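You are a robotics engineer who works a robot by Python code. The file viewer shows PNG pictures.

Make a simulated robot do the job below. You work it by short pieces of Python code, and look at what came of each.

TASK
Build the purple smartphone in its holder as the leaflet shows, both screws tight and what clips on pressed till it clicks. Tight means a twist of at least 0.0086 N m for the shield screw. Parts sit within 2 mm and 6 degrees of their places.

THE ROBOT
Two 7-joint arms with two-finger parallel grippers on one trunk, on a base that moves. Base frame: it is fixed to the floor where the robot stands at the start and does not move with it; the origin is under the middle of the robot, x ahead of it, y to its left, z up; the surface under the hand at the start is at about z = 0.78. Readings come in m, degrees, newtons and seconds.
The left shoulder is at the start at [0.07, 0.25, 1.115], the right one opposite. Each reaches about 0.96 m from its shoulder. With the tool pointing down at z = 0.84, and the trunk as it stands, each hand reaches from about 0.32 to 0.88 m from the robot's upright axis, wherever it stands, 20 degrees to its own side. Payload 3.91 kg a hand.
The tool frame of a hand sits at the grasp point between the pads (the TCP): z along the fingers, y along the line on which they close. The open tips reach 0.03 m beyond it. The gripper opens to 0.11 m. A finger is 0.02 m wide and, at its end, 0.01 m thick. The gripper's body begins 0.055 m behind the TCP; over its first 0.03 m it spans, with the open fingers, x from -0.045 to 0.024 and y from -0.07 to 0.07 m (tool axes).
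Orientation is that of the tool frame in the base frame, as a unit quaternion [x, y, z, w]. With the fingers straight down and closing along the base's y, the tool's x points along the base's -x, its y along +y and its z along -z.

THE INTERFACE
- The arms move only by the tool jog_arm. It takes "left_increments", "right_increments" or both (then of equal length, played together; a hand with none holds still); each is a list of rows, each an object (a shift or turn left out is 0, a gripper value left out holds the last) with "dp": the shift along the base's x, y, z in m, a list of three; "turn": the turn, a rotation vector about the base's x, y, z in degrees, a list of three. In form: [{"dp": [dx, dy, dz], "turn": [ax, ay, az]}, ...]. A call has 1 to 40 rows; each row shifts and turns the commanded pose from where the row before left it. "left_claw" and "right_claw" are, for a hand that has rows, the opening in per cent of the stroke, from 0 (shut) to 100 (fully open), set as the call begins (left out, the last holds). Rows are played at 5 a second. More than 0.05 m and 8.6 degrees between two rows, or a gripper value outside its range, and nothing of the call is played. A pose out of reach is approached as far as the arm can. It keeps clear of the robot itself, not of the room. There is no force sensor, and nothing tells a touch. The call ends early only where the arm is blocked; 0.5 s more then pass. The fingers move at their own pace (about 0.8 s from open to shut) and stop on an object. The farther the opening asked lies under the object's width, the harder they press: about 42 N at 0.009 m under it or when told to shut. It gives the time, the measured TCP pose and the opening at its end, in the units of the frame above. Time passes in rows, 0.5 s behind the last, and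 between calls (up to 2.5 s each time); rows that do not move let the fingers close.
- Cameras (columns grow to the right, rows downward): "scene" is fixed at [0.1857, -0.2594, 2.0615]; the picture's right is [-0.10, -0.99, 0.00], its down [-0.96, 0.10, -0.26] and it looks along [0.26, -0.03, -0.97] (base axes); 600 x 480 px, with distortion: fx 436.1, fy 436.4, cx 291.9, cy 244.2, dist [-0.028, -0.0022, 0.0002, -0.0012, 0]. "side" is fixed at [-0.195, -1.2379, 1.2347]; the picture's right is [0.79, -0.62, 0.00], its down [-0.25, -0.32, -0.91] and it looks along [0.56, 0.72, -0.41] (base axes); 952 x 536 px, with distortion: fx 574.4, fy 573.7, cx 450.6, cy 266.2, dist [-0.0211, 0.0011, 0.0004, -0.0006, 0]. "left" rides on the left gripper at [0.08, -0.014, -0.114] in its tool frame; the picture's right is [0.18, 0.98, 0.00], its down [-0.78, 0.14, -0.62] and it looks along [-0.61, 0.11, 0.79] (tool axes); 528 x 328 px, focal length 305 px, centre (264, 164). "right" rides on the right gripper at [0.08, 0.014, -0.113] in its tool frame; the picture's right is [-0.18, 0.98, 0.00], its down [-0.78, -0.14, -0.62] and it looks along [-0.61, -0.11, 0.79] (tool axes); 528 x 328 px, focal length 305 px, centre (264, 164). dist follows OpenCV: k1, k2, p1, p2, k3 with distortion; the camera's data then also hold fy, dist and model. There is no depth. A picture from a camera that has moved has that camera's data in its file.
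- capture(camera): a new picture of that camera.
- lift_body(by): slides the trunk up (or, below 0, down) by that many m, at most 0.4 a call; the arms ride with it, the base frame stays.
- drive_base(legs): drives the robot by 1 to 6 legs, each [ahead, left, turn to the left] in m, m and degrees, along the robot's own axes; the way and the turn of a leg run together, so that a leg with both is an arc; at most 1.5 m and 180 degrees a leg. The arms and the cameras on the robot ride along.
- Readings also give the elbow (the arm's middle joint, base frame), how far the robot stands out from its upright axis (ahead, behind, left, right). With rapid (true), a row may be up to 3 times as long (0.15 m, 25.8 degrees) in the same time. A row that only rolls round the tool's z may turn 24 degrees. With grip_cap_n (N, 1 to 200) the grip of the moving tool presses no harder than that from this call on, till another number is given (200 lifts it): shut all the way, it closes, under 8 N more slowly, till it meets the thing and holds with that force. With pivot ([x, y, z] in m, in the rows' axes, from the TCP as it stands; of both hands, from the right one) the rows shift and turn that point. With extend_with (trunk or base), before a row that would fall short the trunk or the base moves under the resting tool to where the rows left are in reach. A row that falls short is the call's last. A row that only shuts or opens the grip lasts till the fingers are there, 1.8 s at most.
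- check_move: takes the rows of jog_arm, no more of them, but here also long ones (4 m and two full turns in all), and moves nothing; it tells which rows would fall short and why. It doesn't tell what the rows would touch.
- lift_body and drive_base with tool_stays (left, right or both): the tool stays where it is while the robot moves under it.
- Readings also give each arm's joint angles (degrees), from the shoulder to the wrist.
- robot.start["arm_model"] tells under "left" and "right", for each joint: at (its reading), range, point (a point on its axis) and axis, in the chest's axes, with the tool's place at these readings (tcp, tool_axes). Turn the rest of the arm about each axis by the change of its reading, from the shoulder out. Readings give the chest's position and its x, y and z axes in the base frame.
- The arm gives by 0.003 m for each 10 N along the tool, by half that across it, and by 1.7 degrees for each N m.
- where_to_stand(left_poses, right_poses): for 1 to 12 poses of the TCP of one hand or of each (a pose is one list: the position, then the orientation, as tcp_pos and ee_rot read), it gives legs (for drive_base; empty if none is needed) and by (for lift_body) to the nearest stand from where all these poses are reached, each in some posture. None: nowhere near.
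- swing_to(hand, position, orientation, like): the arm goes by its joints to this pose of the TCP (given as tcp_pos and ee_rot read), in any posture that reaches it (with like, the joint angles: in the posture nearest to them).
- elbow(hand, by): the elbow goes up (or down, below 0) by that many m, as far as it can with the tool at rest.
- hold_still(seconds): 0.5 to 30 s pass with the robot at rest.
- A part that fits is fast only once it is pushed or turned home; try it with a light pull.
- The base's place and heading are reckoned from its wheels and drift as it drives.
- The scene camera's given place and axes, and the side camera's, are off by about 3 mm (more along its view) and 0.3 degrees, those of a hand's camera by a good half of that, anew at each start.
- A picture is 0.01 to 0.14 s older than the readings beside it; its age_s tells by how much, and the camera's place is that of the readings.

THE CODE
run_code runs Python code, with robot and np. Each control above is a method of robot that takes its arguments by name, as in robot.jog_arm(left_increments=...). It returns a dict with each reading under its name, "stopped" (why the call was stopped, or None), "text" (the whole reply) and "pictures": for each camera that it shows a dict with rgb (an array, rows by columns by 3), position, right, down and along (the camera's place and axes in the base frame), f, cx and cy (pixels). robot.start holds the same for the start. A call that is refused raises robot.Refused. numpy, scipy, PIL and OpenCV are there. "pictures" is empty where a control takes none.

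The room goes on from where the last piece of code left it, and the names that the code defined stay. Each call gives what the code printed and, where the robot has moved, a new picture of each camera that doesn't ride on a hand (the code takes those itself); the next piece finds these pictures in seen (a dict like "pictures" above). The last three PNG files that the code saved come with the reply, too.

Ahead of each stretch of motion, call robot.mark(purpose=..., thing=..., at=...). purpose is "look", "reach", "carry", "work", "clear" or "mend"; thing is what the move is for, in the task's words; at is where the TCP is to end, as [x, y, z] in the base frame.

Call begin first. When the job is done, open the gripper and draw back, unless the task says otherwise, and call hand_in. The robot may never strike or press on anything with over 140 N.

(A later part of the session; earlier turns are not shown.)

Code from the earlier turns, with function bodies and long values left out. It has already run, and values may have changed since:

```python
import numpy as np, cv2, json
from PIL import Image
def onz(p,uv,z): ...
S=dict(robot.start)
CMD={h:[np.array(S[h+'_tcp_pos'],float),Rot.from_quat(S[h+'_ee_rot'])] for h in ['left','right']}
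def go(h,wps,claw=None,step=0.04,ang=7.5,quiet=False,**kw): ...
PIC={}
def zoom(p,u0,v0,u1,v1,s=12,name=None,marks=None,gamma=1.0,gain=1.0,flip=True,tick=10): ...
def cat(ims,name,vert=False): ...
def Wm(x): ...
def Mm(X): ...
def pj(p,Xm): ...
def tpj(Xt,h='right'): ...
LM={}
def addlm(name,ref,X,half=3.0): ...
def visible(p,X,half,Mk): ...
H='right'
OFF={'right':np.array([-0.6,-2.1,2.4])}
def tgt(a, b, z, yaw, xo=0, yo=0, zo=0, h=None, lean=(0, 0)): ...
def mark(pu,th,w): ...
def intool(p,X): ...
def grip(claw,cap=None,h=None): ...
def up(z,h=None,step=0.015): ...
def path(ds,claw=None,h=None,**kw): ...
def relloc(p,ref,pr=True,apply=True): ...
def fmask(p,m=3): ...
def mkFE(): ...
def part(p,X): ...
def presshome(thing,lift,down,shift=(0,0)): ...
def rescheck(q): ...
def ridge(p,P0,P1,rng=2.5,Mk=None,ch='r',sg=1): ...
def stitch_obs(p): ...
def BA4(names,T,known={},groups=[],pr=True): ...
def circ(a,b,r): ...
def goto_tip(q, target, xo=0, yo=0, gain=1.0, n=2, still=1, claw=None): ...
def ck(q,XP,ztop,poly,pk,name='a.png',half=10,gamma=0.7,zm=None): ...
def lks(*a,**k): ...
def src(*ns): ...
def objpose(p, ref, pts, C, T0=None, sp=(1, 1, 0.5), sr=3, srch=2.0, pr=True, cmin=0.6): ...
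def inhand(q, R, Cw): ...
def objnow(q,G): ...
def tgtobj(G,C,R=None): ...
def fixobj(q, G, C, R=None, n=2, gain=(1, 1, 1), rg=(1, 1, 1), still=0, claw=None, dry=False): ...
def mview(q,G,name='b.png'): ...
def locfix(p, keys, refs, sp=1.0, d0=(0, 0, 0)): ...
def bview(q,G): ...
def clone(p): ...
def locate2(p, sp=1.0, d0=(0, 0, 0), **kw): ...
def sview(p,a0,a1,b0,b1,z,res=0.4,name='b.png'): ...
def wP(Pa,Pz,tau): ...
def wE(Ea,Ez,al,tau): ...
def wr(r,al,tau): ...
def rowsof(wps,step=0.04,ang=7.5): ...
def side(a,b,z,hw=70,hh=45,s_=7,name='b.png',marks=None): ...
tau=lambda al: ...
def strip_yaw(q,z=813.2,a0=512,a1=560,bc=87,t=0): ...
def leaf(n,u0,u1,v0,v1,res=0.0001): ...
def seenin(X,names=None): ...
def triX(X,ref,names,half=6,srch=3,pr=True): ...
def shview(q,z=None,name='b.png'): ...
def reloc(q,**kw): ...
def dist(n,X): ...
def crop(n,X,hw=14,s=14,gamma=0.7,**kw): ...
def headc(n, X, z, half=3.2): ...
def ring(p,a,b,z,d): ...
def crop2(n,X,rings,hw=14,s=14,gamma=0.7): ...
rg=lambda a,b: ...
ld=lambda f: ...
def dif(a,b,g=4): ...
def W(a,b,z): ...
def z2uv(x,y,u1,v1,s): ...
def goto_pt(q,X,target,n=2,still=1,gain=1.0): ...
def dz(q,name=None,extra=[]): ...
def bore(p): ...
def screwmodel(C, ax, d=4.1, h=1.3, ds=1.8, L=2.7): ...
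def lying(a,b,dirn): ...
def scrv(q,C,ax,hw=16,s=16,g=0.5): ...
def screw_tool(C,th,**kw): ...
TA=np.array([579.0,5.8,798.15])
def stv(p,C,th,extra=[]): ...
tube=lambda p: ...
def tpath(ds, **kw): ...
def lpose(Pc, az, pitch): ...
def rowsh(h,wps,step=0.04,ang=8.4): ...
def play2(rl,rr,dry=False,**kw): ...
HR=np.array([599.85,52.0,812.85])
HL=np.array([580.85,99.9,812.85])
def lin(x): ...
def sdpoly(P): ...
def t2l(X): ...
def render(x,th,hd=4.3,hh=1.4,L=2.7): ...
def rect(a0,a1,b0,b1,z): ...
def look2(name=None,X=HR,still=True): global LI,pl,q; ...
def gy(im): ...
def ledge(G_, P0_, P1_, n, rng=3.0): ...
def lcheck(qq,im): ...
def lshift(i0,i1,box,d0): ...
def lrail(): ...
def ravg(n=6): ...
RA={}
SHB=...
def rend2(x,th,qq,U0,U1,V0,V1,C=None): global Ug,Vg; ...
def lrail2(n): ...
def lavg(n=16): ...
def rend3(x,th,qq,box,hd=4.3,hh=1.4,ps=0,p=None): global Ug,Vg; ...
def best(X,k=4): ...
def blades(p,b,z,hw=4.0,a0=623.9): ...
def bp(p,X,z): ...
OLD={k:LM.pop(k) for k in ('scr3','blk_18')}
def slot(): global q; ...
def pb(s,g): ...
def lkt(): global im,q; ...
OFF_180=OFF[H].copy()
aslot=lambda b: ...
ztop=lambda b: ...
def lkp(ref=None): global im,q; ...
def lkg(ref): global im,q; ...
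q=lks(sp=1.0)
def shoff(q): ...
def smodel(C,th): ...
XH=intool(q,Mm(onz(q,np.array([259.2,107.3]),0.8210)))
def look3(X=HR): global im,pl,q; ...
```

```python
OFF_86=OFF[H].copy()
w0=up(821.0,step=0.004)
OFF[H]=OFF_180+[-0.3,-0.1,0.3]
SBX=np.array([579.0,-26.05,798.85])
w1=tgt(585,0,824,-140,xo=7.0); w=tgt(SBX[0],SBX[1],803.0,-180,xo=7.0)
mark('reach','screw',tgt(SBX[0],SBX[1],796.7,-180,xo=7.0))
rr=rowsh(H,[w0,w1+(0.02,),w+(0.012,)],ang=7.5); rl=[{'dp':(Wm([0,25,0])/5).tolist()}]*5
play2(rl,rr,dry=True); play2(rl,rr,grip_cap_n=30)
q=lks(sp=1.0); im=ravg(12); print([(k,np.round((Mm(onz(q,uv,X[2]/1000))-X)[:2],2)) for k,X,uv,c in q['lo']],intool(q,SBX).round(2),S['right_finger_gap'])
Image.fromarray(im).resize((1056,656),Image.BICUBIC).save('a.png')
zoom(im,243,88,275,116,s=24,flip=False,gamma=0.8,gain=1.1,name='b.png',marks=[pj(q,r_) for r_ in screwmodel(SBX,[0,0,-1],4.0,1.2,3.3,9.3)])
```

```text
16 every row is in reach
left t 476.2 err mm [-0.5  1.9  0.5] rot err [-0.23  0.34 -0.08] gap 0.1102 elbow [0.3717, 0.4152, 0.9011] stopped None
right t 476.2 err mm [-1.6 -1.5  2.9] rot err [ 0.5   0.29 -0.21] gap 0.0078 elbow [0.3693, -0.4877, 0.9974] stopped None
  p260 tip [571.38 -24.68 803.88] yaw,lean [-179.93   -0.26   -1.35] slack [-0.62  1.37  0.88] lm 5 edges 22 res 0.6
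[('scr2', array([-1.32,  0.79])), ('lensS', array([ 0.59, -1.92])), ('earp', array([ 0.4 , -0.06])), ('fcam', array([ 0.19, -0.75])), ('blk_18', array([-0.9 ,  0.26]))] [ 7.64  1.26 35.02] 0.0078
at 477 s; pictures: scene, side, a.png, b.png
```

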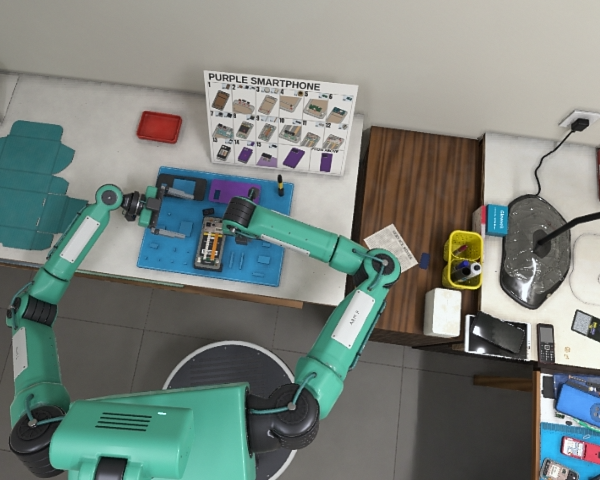

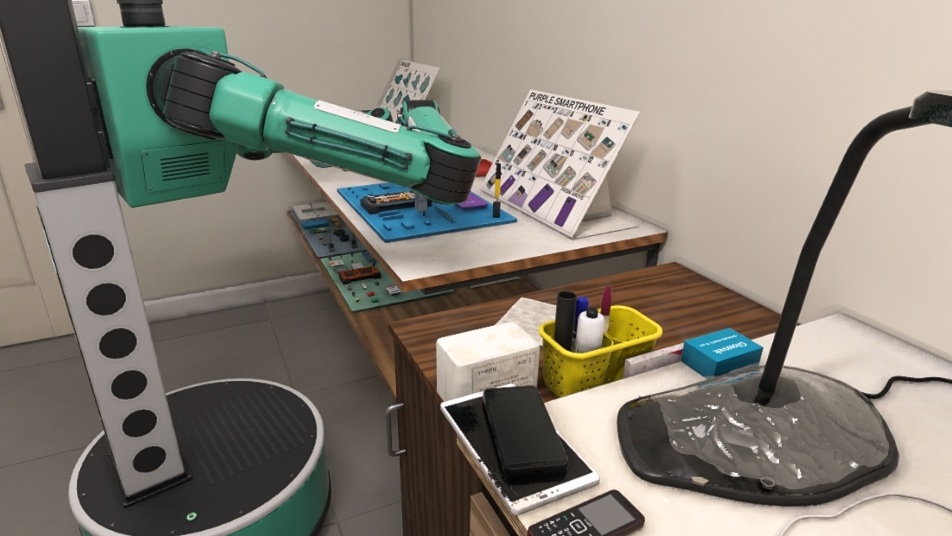

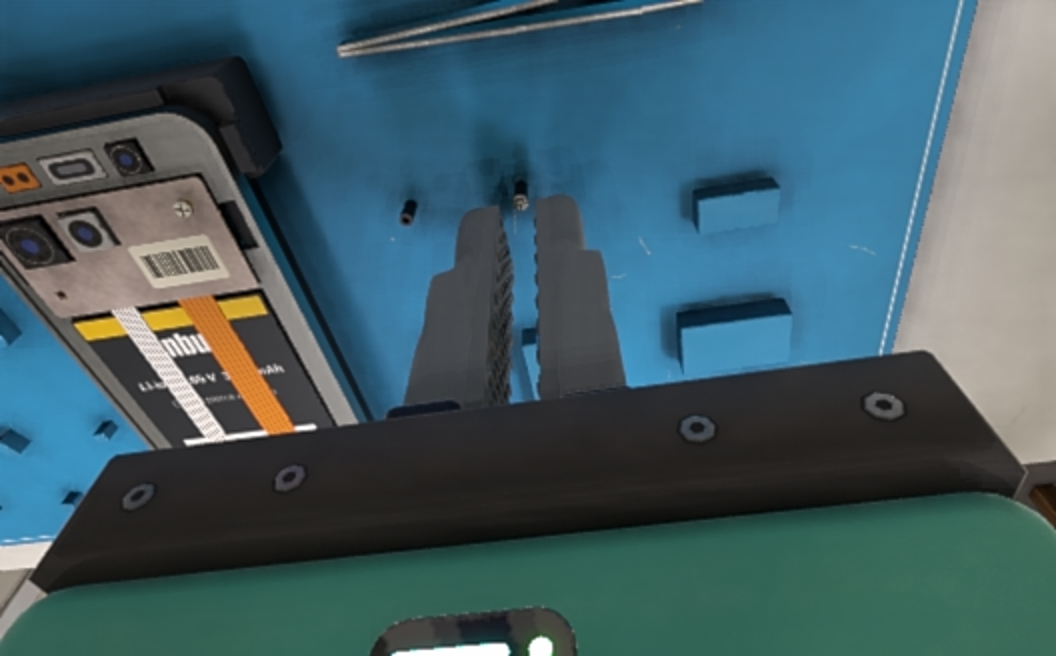

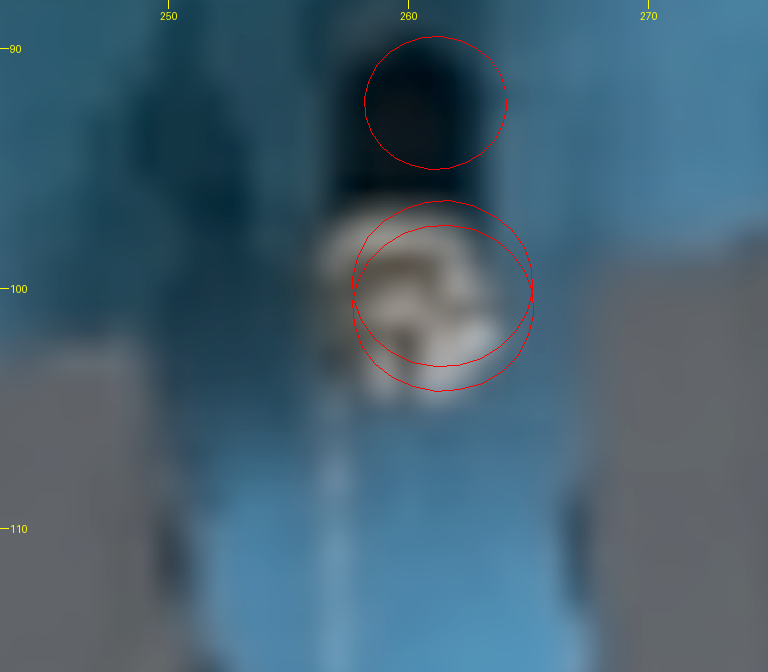

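```python
p=PIC['p259']; so=np.r_[shoff(p),0]
for k,(X,ref,hf) in SHB.items():
    if visible(p,X+so,hf,fmask(p,2)): addlm(k,'p259',X+so,hf)
addlm('bat1','p259',[556,88.5,811.4],3.5); addlm('bat2','p259',[569.5,58,811.4],3.0); addlm('bat3','p259',[569.5,96,811.4],3.0); addlm('bat4','p259',[556,74,811.4],3.5)
LM['tA']=(np.array([579.0,5.8,798.15]),'p166' if False else 'p199',2.2) if False else OLD['tA']
LM.pop('tA')
print({k:(np.round(v[0],1).tolist(),v[1]) for k,v in LM.items()})
reloc(q,fe=False,sp=1.5,sr=(0.4,0.4,0.3))
print([(k,np.round((Mm(onz(q,uv,X[2]/1000))-X)[:2],2)) for k,X,uv,c in q['lo']])
print('tubeA',Mm(onz(q,np.array([203.6,109.3]),0.79815)).round(2),'B',Mm(onz(q,np.array([260.1,100.8]),0.79885)).round(2))
cat([crop(q,TA,hw=10,s=16,flip=False,marks=[ring(q,*TA,3.3)]),crop(q,HR+[0,0,2.3],hw=10,s=16,flip=False,marks=[ring(q,HR[0],HR[1],815.1,4.0)])],'a.png')
```

```text
{'scr2': ([553.6, -58.8, 788.9], 'M2'), 'lens1': ([641.6, 115.2, 790.8], 'M2'), 'lens2': ([646.7, 100.4, 790.8], 'M2'), 'lark': ([712.0, -8.6, 800.5], 'M3'), 'scr4': ([450.5, 122.5, 788.9], 'N1'), 'post1': ([473.6, 226.7, 796.3], 'N3'), 'post2': ([474.5, 185.6, 794.9], 'N3'), 'tw1': ([628.7, -110.0, 788.9], 'p87'), 'tw2': ([619.0, -110.0, 788.9], 'p87'), 'sB': ([693.0, -46.0, 788.9], 'p87'), 'kb1': ([508.3, 98.5, 811.4], 'p105'), 'kb2': ([519.5, 98.4, 811.4], 'p105'), 'kli': ([545.1, 94.9, 811.3], 'p105'), 'kmic': ([479.7, 50.0, 810.7], 'p105'), 'kvib': ([491.3, 49.1, 810.7], 'p105'), 'kmic_9': ([479.9, 50.1, 810.4], 'p109'), 'kvib_9': ([491.6, 49.3, 810.3], 'p109'), 'kb3b_9': ([508.3, 53.4, 811.5], 'p109'), 'kb4_9': ([519.4, 53.4, 811.5], 'p109'), 'kb1_9': ([508.3, 98.5, 811.4], 'p104'), 'kb2_9': ([519.5, 98.4, 811.4], 'p104'), 'kli_9': ([545.1, 94.9, 811.3], 'p104'), 'pA': ([510.7, 185.5,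 796.1], 'p123'), 'pB': ([509.4, 146.6, 796.1], 'p123'), 'pM1': ([559.0, 228.0, 796.1], 'p123'), 'pM2': ([559.0, 262.0, 796.1], 'p123'), 'lensB': ([597.0, 95.9, 814.4], 'p130'), 'lensS': ([597.6, 80.1, 814.4], 'p130'), 'sens': ([613.1, 90.4, 810.5], 'p130'), 'earp': ([613.2, 75.2, 810.6], 'p130'), 'fcam': ([612.8, 60.8, 811.8], 'p130'), 'sA': ([723.5, -76.8, 788.9], 'p87'), 'scr3': ([569.6, -22.4, 788.9], 'M2'), 'blk_18': ([568.2, -73.3, 794.8], 'p119'), 'shb1': ([589.3, 71.2, 812.8], 'p259'), 'shb3': ([580.8, 71.2, 812.8], 'p259'), 'bat1': ([556.0, 88.5, 811.4], 'p259'), 'bat2': ([569.5, 58.0, 811.4], 'p259'), 'bat3': ([569.5, 96.0, 811.4], 'p259'), 'bat4': ([556.0, 74.0, 811.4], 'p259')}
 located: shift [-0.06  0.18  1.34] rot [ 0.35 -0.37 -0.09] sd [0.2  0.23 0.34] lm ['scr2', 'kli', 'kli_9', 'lensB', 'lensS', 'earp', 'fcam', 'blk_18', 'shb1', 'shb3', 'bat1', 'bat2', 'bat4'] edges 0 med res 0.8
  tip [571.94 -25.87 804.34] lean [179.91   0.38   0.35] slack [-0.06  0.18  1.34]
[('scr2', array([-0.21,  0.18])), ('kli', array([-0.08,  0.05])), ('kli_9', array([-0.01,  0.01])), ('lensB', array([-0.03, -0.12])), ('lensS', array([-0.24, -0.02])), ('earp', array([0.12, 1.85])), ('fcam', array([-0.05,  0.28])), ('blk_18', array([ 0.2 , -0.43])), ('shb1', array([-0.04, -0.19])), ('shb3', array([ 0.03, -0.25])), ('bat1', array([1.53, 0.74])), ('bat2', array([0.07, 0.61])), ('bat4', array([ 0.1 , -0.07]))]
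tubeA [579.42   5.07 798.15] B [579.25 -26.3  798.85]
at 477 s; pictures: a.png
```

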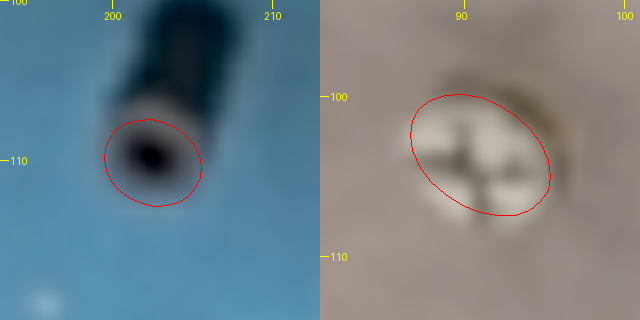

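```python
for k in ('bat1','bat2','bat3'): LM.pop(k)
SB2=Mm(onz(q,np.array([260.1,100.8]),0.79885)); q0=q
d=np.array([SB2[0],SB2[1],796.8])-part(q,[7.0,0,30]); print(d)
OFF[H]=OFF[H]+[0,0.2,1.1]
path([tuple(d*[0.6,0.6,0.4]),tuple(d*[0.4,0.4,0.35]),tuple(d*[0,0,0.25]),(0,0,0)])
def lkb(ref):
    global q,im
    q=lks(fe=False); relloc(q,ref); print('  gap',S['right_finger_gap'],'meas',(Mm(q['tcp'])-Mm(q['cmd'][0])).round(1),'screw in tool',intool(q,SB2).round(2))
    im=ravg(12); zoom(im,243,92,275,120,s=24,flip=False,gamma=0.7,gain=1.3,name='b.png',marks=[pj(q,r_) for r_ in screwmodel(SB2,[0,0,-1],4.0,1.2,3.3,9.3)])
lkb(q0)
```

```text
[ 0.3039 -0.4208 -7.5877]
  p261 tip [572.53 -25.78 796.74] yaw,lean [-179.94    0.01    0.08] slack [0.22 0.49 0.23] lm 9 edges 0 res 0.49
 rel: n 141 med 1.13 tip [572.64 -26.22 796.67] lean [179.94   0.29   0.32] moved [ 0.69 -0.35 -7.67] slack [ 0.39  0.07 -0.08]
  gap 0.0078 meas [-0.5 -0.5  3.2] screw in tool [ 6.62  0.06 27.86]
at 478 s; pictures: scene, side, b.png
```

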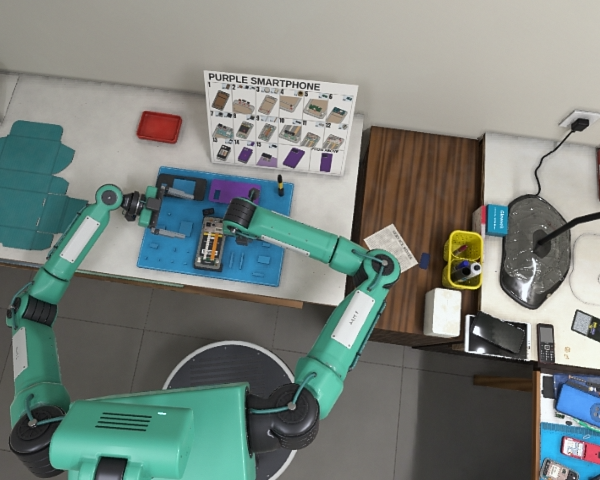

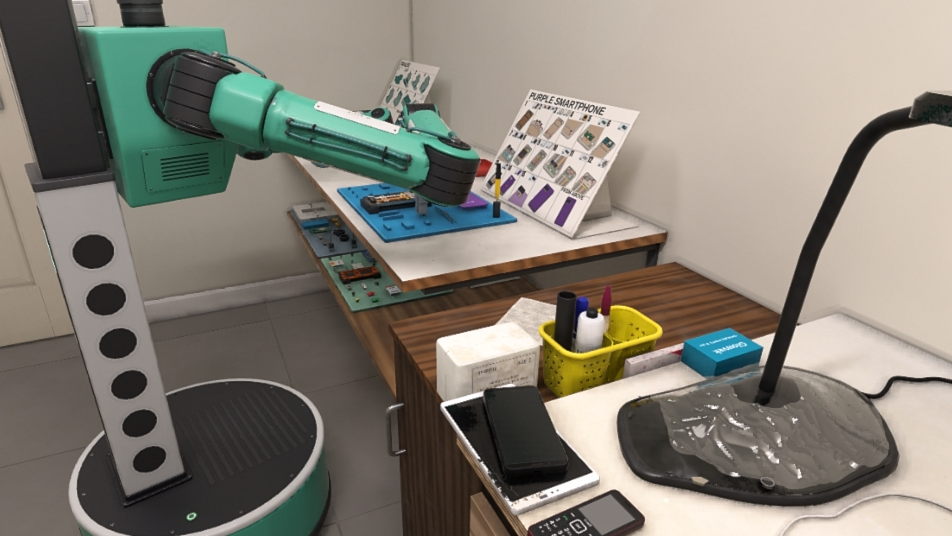

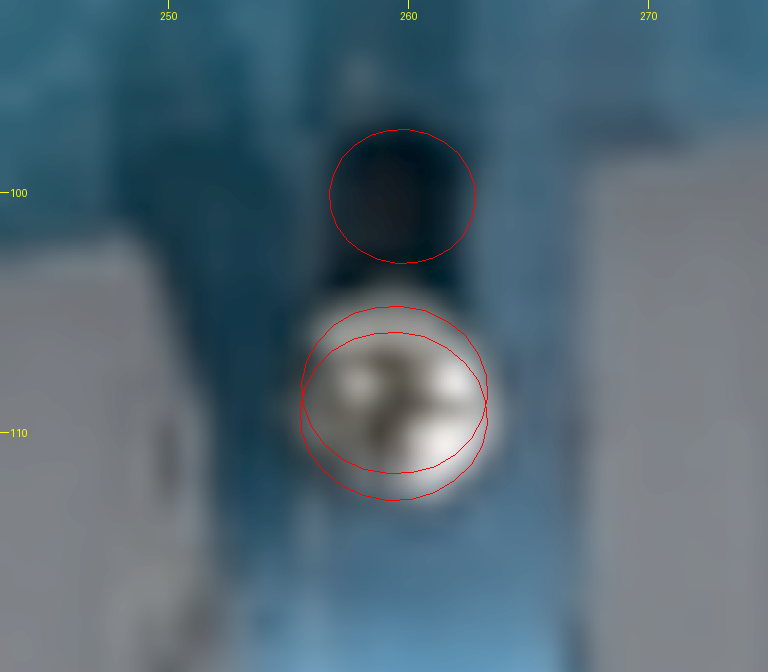

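```python
q1=q
grip(3.4,2)
lkb(q1); img=im
w=tgt(HL[0],HL[1],815,-180,xo=6.7); mark('carry','screw',w)
path([(0,0,0.8),(0,0,1.2),(0,0,1.5),(0,0,2),(0,0,0)])
lkb(q1)
cat([zoom(x,246,94,272,120,s=19,flip=False,gamma=0.7,gain=1.3) for x in (img,im)],'a.png')
```

```text
gap 0.0041 t 479.6
  p262 tip [572.66 -27.01 797.65] yaw,lean [179.83   0.47  -0.25] slack [ 0.36 -0.74  1.14] lm 10 edges 0 res 0.6
 rel: n 117 med 0.75 tip [572.63 -27.36 797.83] lean [179.72   0.5   -0.22] moved [-0.   -1.14  1.15] slack [-0.   -1.14  1.15]
  gap 0.0041 meas [ 0.6 -1.8  5. ] screw in tool [ 6.62 -1.09 29.03]
  p263 tip [573.   -25.78 801.81] yaw,lean [179.89   0.2   -0.12] slack [ 0.7   0.49 -0.21] lm 10 edges 0 res 0.89
 rel: n 117 med 0.97 tip [572.98 -26.06 801.87] lean [179.77   0.49   0.03] moved [0.34 0.16 5.19] slack [ 0.34  0.16 -0.31]
  gap 0.0038 meas [ 0.8 -0.2  4.3] screw in tool [ 6.24  0.21 33.07]
at 482 s; pictures: scene, side, b.png, a.png
```

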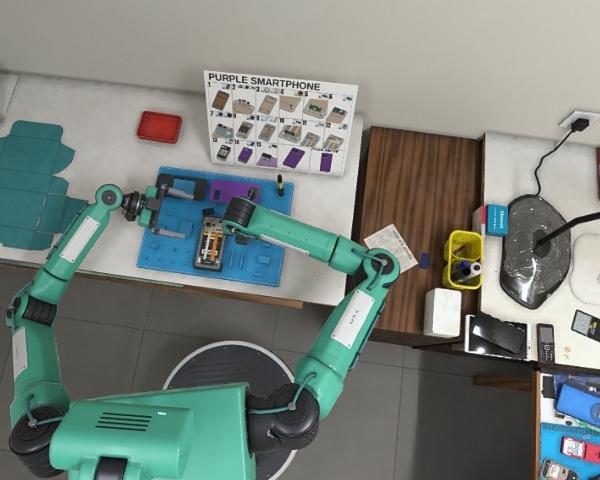

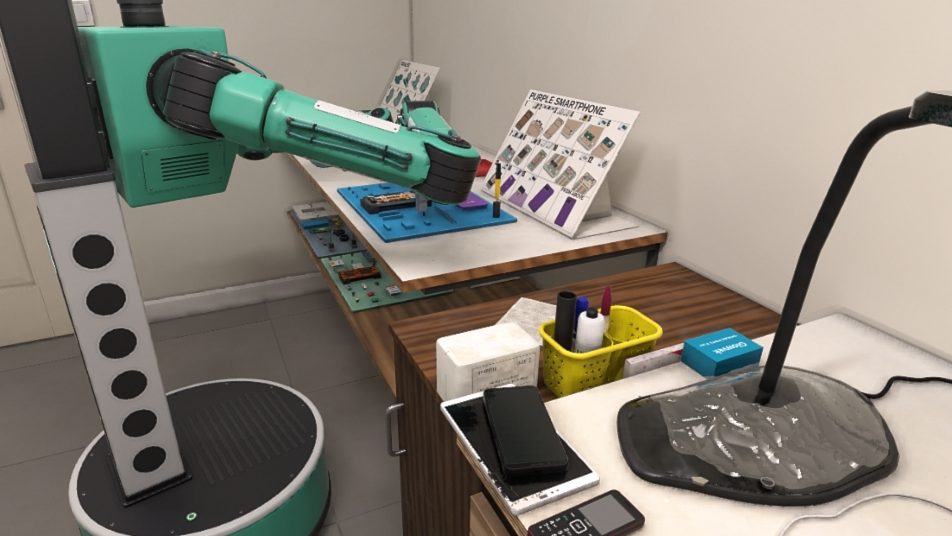

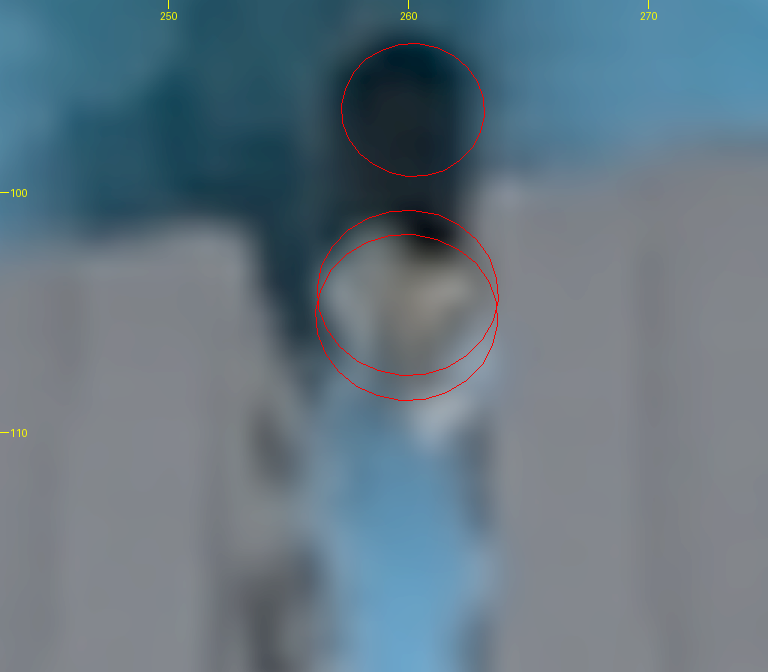

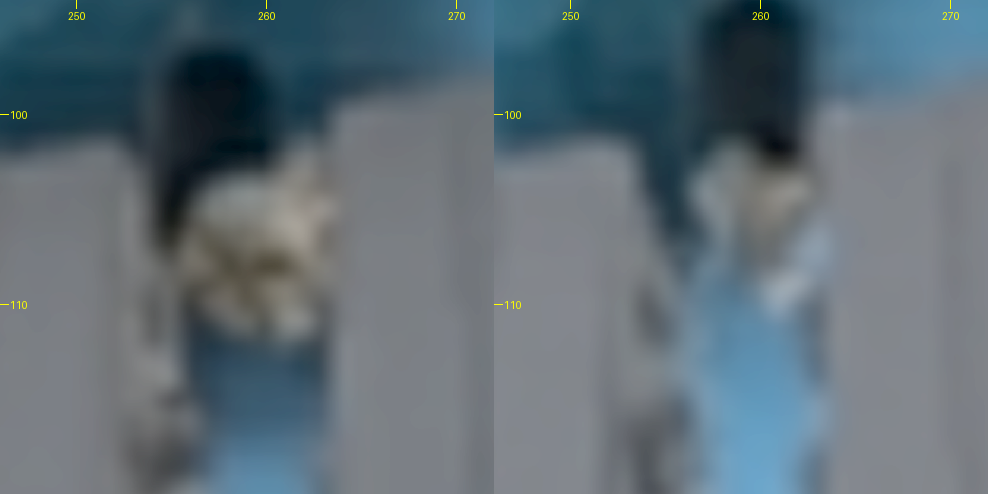

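```python
im=ravg(30)
cat([zoom(im,249,94,271,116,s=22,flip=False,gamma=1.0,gain=1.5),zoom(im,229,74,291,136,s=8,flip=False,gamma=0.8,gain=1.1)],'a.png')
Image.fromarray(im).resize((1056,656),Image.BICUBIC).save('b.png')
print(pj(q,[SB2[0],SB2[1],798.15]),pj(q,[SB2[0],SB2[1],800.15]),tpj([[6.6,0,29],[6.6,0,28]]))
```

```text
[259.9857 104.1343] [259.9357 105.8626] [[259.3436 107.8296]
 [259.319  108.7444]]
at 482 s; pictures: a.png, b.png
```

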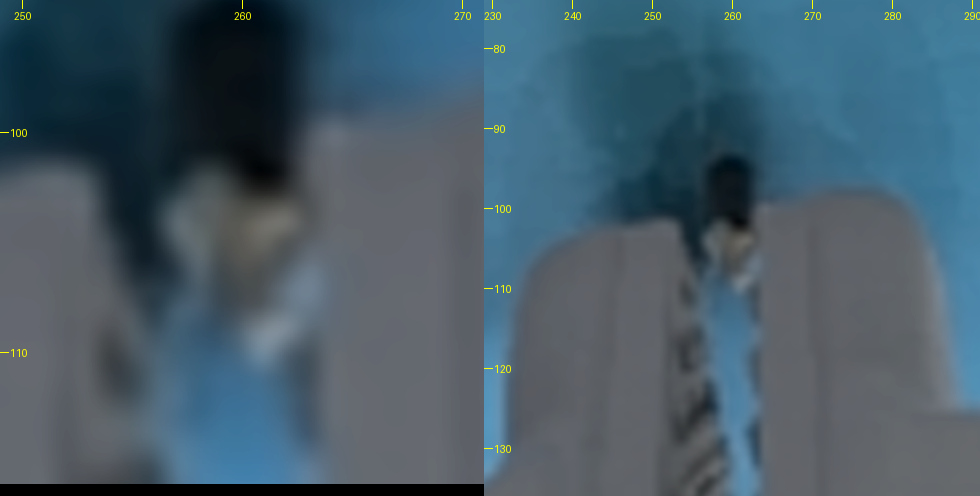

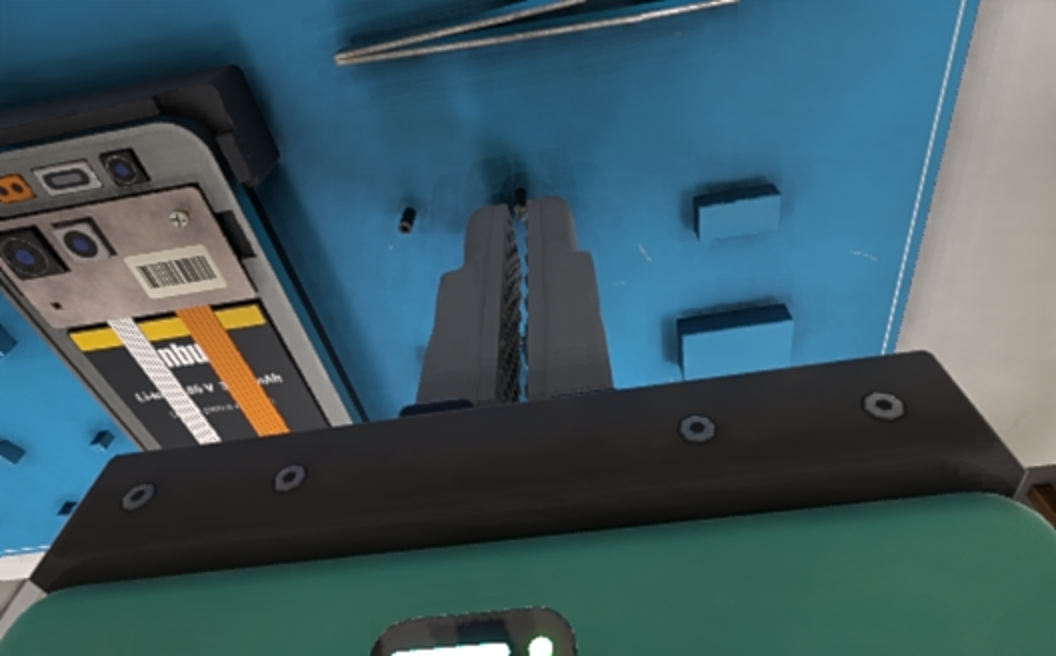

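```python
img=im; q2=q
path([(0,0,1.3),(0,0,1.3),(0,0,1.4),(0,0,0)])
lkb(q1); im=ravg(24)
cat([zoom(x,249,92,271,116,s=22,flip=False,gamma=1.0,gain=1.5) for x in (img,im)],'a.png')
```

```text
p264 tip [572.79 -26.02 805.97] yaw,lean [179.85   0.36  -0.09] slack [ 0.48  0.25 -0.04] lm 11 edges 0 res 0.77
 rel: n 117 med 1.17 tip [572.86 -26.24 806.14] lean [179.82   0.55  -0.04] moved [ 0.23 -0.03  9.46] slack [ 0.23 -0.03 -0.04]
  gap 0.0038 meas [ 1.9 -0.9  2.9] screw in tool [ 6.31  0.03 37.35]
at 483 s; pictures: scene, side, b.png, a.png
```

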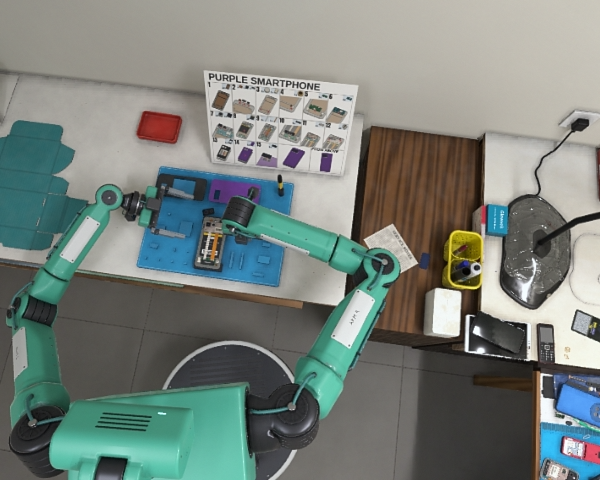

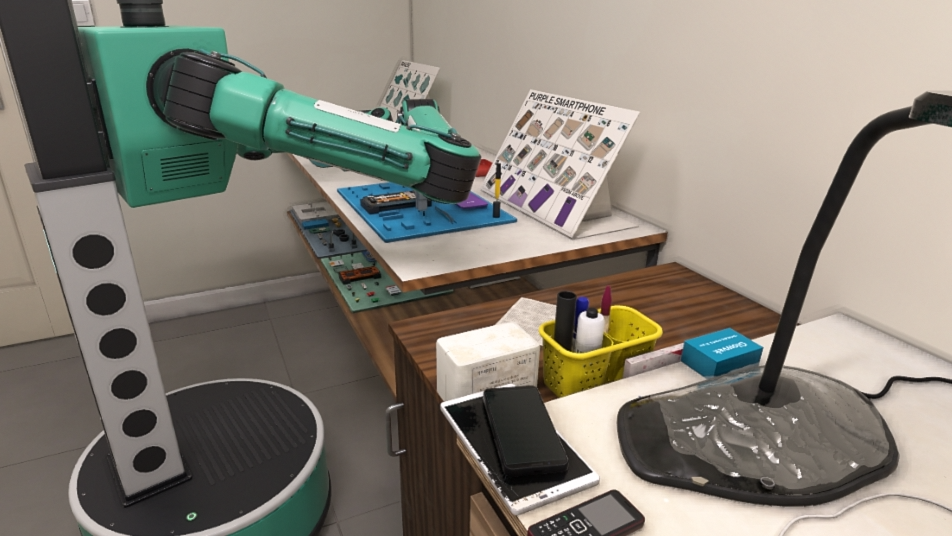

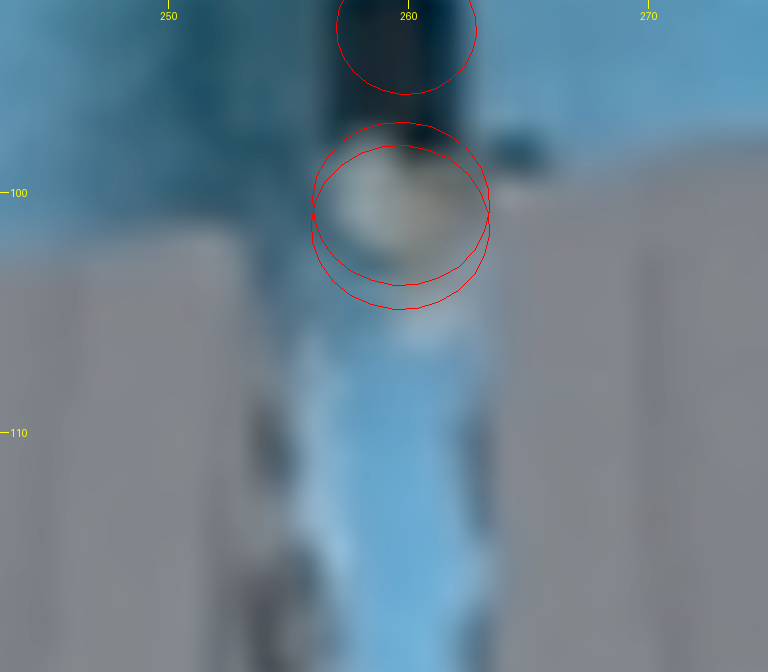

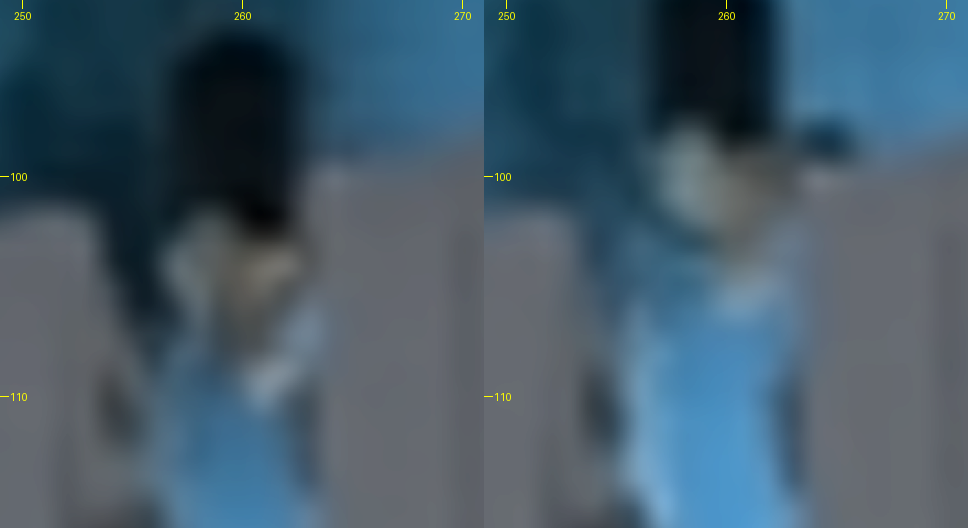

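```python
mark('mend','screw',(CMD[H][0],))
grip(18,30)
q=lks(fe=False); relloc(q,q1); im=ravg(30); RA[q['name']]=im
cat([zoom(im,248,88,272,112,s=21,flip=False,gamma=1.0,gain=1.3),zoom(im,248,88,272,112,s=21,flip=False,gamma=1.0,gain=1.3,marks=[ring(q,SB2[0],SB2[1],798.15,3.3)])],'a.png')
Image.fromarray(im[40:160,180:340]).resize((960,720),Image.BICUBIC).save('b.png')
```

```text
gap 0.0195 t 483.9
  p265 tip [572.6  -25.89 805.9 ] yaw,lean [179.85   0.22  -0.16] slack [ 0.3   0.38 -0.11] lm 10 edges 0 res 0.57
 rel: n 117 med 1.11 tip [572.71 -26.27 806.18] lean [179.79   0.45  -0.08] moved [ 0.07 -0.06  9.5 ] slack [ 0.07 -0.06  0.  ]
at 484 s; pictures: scene, side, a.png, b.png
```

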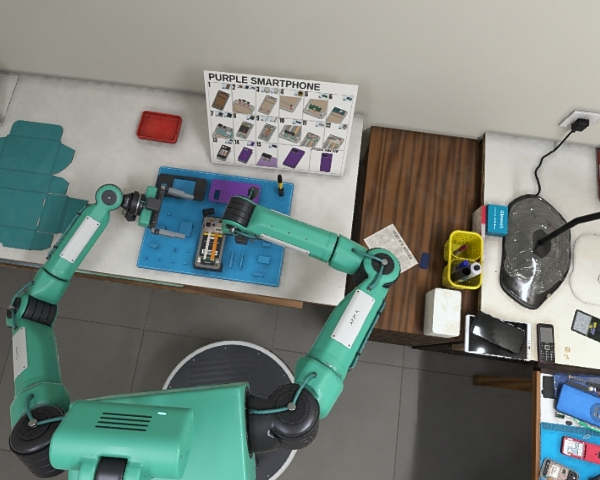

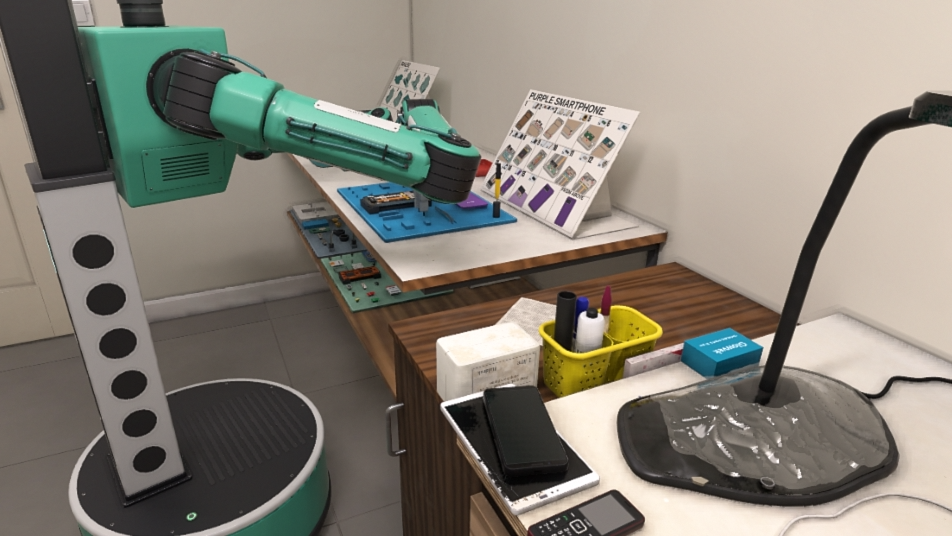

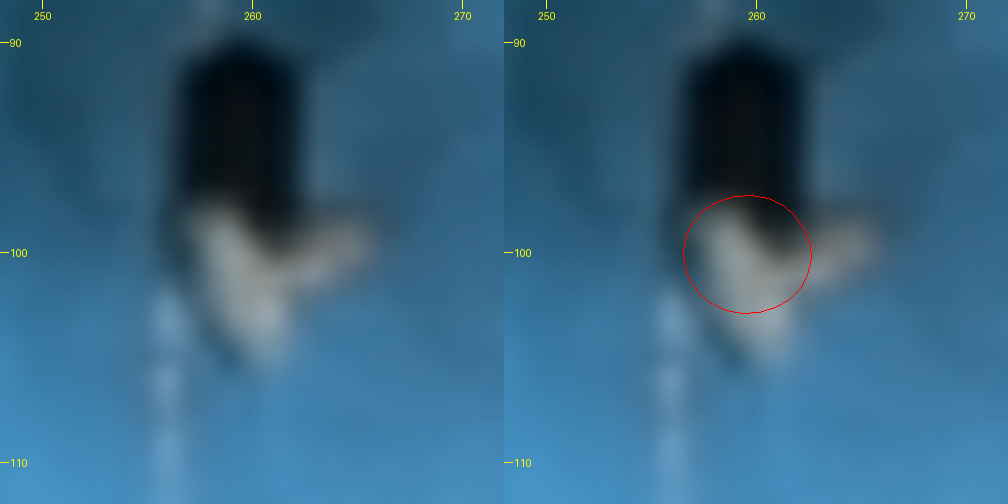

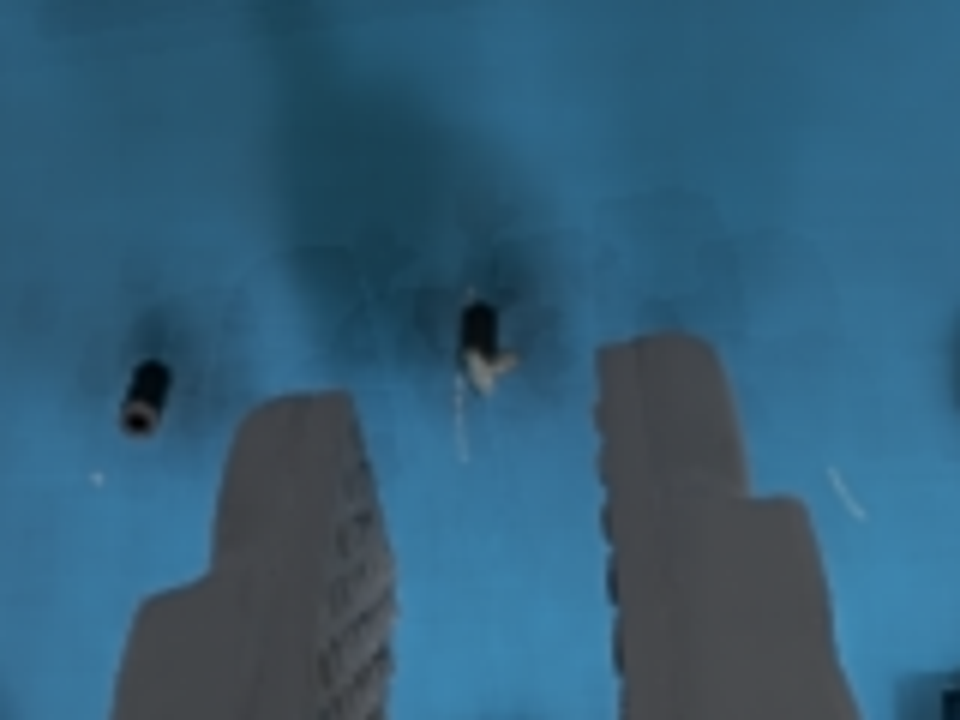

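```python
def axv(az,dr): return np.array([np.cos(np.radians(az))*np.cos(np.radians(dr)),np.sin(np.radians(az))*np.cos(np.radians(dr)),-np.sin(np.radians(dr))])
def sover(p,C,az,dr): return [pj(p,r_) for r_ in screwmodel(C,axv(az,dr),4.0,1.2,1.6,2.9)]
CB=Mm(onz(q,np.array([259.3,101.8]),0.7999)); print(CB,SB2)
qB1=q
cat([zoom(im,252,92,270,110,s=18,flip=False,gamma=1.0,gain=1.3,marks=sover(q,CB,az,dr)) for az,dr in ((-80,15),(-85,22),(-72,8))],'a.png')
```

```text
[579.1485 -26.1462 799.9   ] [579.2484 -26.2982 798.85  ]
at 484 s; pictures: a.png
```

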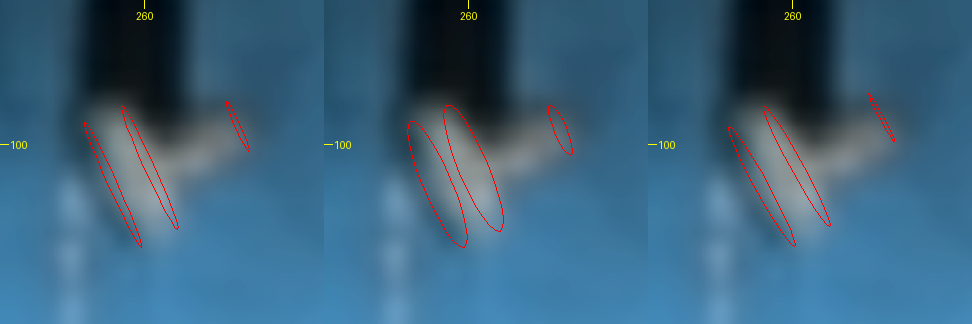

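```python
OFF_180=OFF[H].copy(); OFF[H]=np.array([0.6,-1.5,3.6])
w=tgt(CB[0]-0.1,CB[1],803.0,-83,xo=6.5,lean=(0,-7)); w1=tgt(CB[0],CB[1],806.0,-110,xo=6.5,lean=(0,-5))
go(H,[w1,w],claw=7.0,grip_cap_n=30)
q=lks(sp=1.0,fe=False,sr=(0.6,0.6,0.3)); im=ravg(20)
print([(k,np.round((Mm(onz(q,uv,X[2]/1000))-X)[:2],2)) for k,X,uv,c in q['lo']],intool(q,CB).round(2),part(q,[6.5,0,30]).round(2),(Mm(q['tcp'])-Mm(q['cmd'][0])).round(1))
Image.fromarray(im).resize((1056,656),Image.BICUBIC).save('b.png')
cat([zoom(im,248,90,272,114,s=21,flip=False,gamma=0.8,gain=1.3),zoom(im,248,90,272,114,s=21,flip=False,gamma=0.8,gain=1.3,marks=sover(q,CB,-83,20)+[ring(q,CB[0],CB[1],788.9,3.3)])],'a.png')
```

```text
right t 487.7 pos [ 0.5569 -0.1641  0.8338] err mm [0.9 0.7 3.8] rot err [-0.09  0.18 -0.36] gap 0.0073 stopped None
  p266 tip [579.95 -32.79 804.13] yaw,lean [-83.1    0.33  -7.1 ] slack [ 0.11 -0.24  0.34] lm 1 edges 0 res 0.03
[('sA', array([-0.  ,  0.01]))] [ 7.17  0.04 33.37] [579.17 -26.39 803.33] [0.5 0.7 3.7]
at 488 s; pictures: scene, side, b.png, a.png
```

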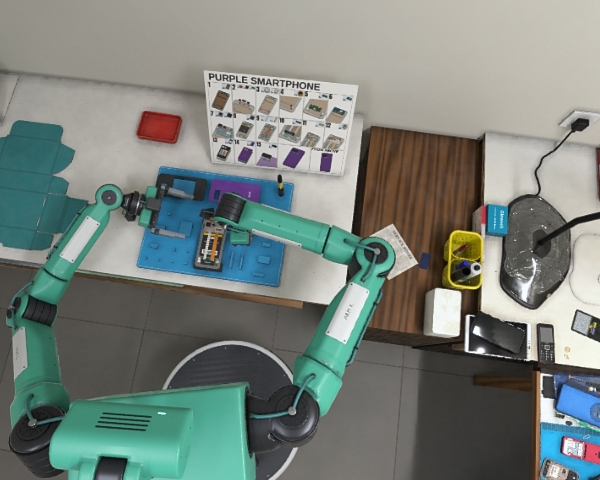

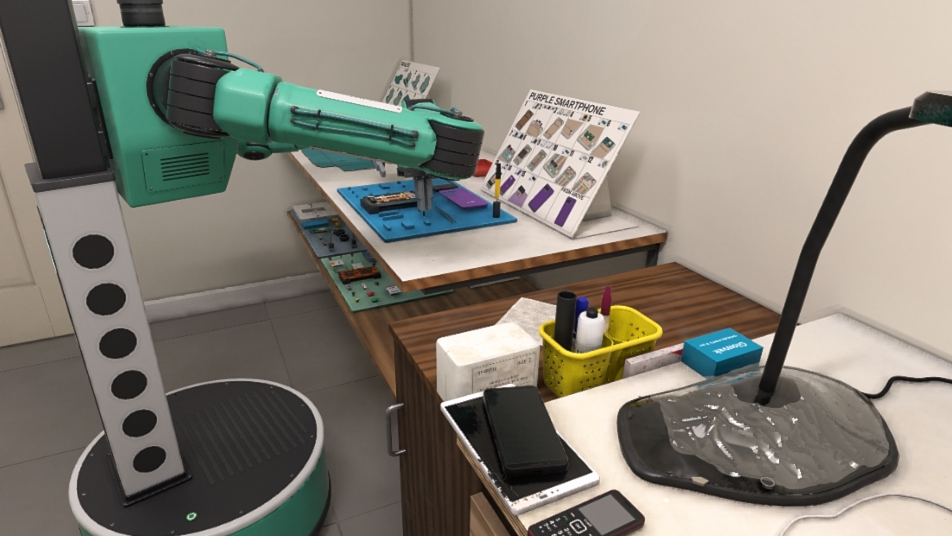

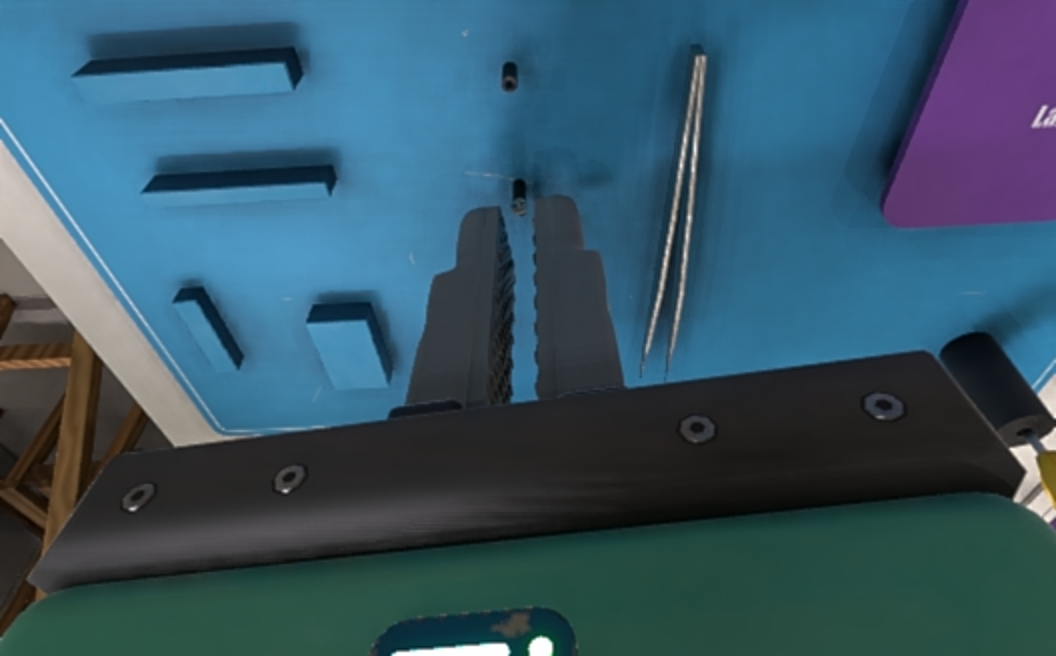

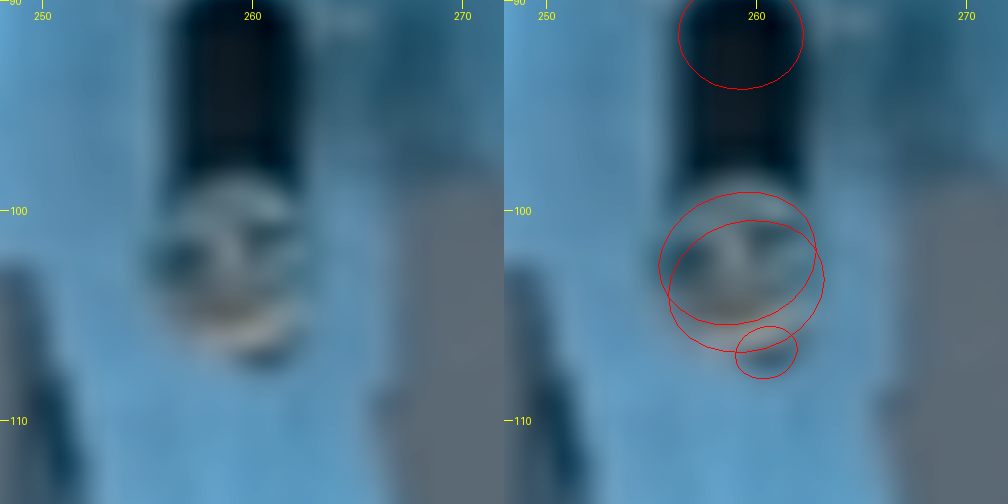

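```python
LMG=dict(LM)
def local(on):
    LM.clear(); LM.update({**{k:OLD[k] for k in ('tA','rc1','rc2','scr5','sA2','cc1','bk2','bk3')},'scr2':LMG['scr2'],'lark':LMG['lark']} if on else LMG)
local(True)
for it in range(2):
    reloc(q,fe=False,sp=1.5,sr=(0.6,0.6,0.3),d0=(0.8,-0.3,0.3) if it==0 else q['d']-OFF[H])
print([(k,np.round((Mm(onz(q,uv,X[2]/1000))-X)[:2],2)) for k,X,uv,c in q['lo']],part(q,[6.5,0,30]).round(2))
CB2=Mm(onz(q,np.array([259.1,102.8]),0.7999)); print(CB2,intool(q,CB2).round(2))
```

```text
located: shift [ 1.22 -0.41  0.03] rot [-1.57  0.41 -0.16] sd [0.1  0.16 0.23] lm ['tA', 'rc1', 'rc2', 'sA2', 'cc1', 'bk3'] edges 0 med res 0.55
  tip [581.06 -32.96 803.82] lean [-83.25  -0.42  -8.54] slack [ 1.22 -0.41  0.03]
 located: shift [ 1.22 -0.44 -0.04] rot [-1.63  0.33 -0.1 ] sd [0.1  0.15 0.22] lm ['tA', 'rc1', 'rc2', 'sA2', 'cc1', 'bk3'] edges 0 med res 0.41
  tip [581.06 -32.99 803.75] lean [-83.18  -0.34  -8.6 ] slack [ 1.22 -0.44 -0.04]
[('tA', array([-0.02, -0.1 ])), ('rc1', array([ 0.34, -0.09])), ('rc2', array([-0.06, -0.04])), ('sA2', array([0.06, 0.04])), ('cc1', array([0.  , 0.05])), ('bk3', array([-0.51,  0.15]))] [580.27 -26.61 802.79]
[580.1358 -25.9633 799.9   ] [ 7.58  0.01 32.76]
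at 488 s; pictures: none, as the robot has not moved
```

```python
q0=q; OFF[H]=OFF[H]+[1.2,-0.4,0]
path([(0,0,-2.0),(0,0,-1.8),(0,0,-1.15),(0,0,0)])
def lkc(ref):
    global q,im
    q=lks(fe=False,sr=(0.6,0.6,0.3)); relloc(q,ref); print('  gap',S['right_finger_gap'],'meas',(Mm(q['tcp'])-Mm(q['cmd'][0])).round(1),'screw in tool',intool(q,CB2).round(2),'tip point',part(q,[6.8,0,30]).round(2))
    im=ravg(16); cat([zoom(im,247,95,271,119,s=21,flip=False,gamma=0.7,gain=1.4,marks=m) for m in (None,sover(q,CB2,-83,20))],'a.png')
lkc(q0)
```

```text
p267 tip [580.84 -33.29 798.85] yaw,lean [-83.24  -0.43  -8.72] slack [-0.2  -0.34  0.01] lm 6 edges 0 res 0.45
 rel: n 65 med 1.65 tip [580.8  -33.33 798.87] lean [-83.23  -0.38  -8.64] moved [-0.26 -0.34 -4.88] slack [-0.26 -0.34  0.07]
  gap 0.0073 meas [0.6 0.1 4.7] screw in tool [ 7.15  0.18 27.87] tip point [579.98 -26.65 797.85]
at 490 s; pictures: scene, side, a.png
```

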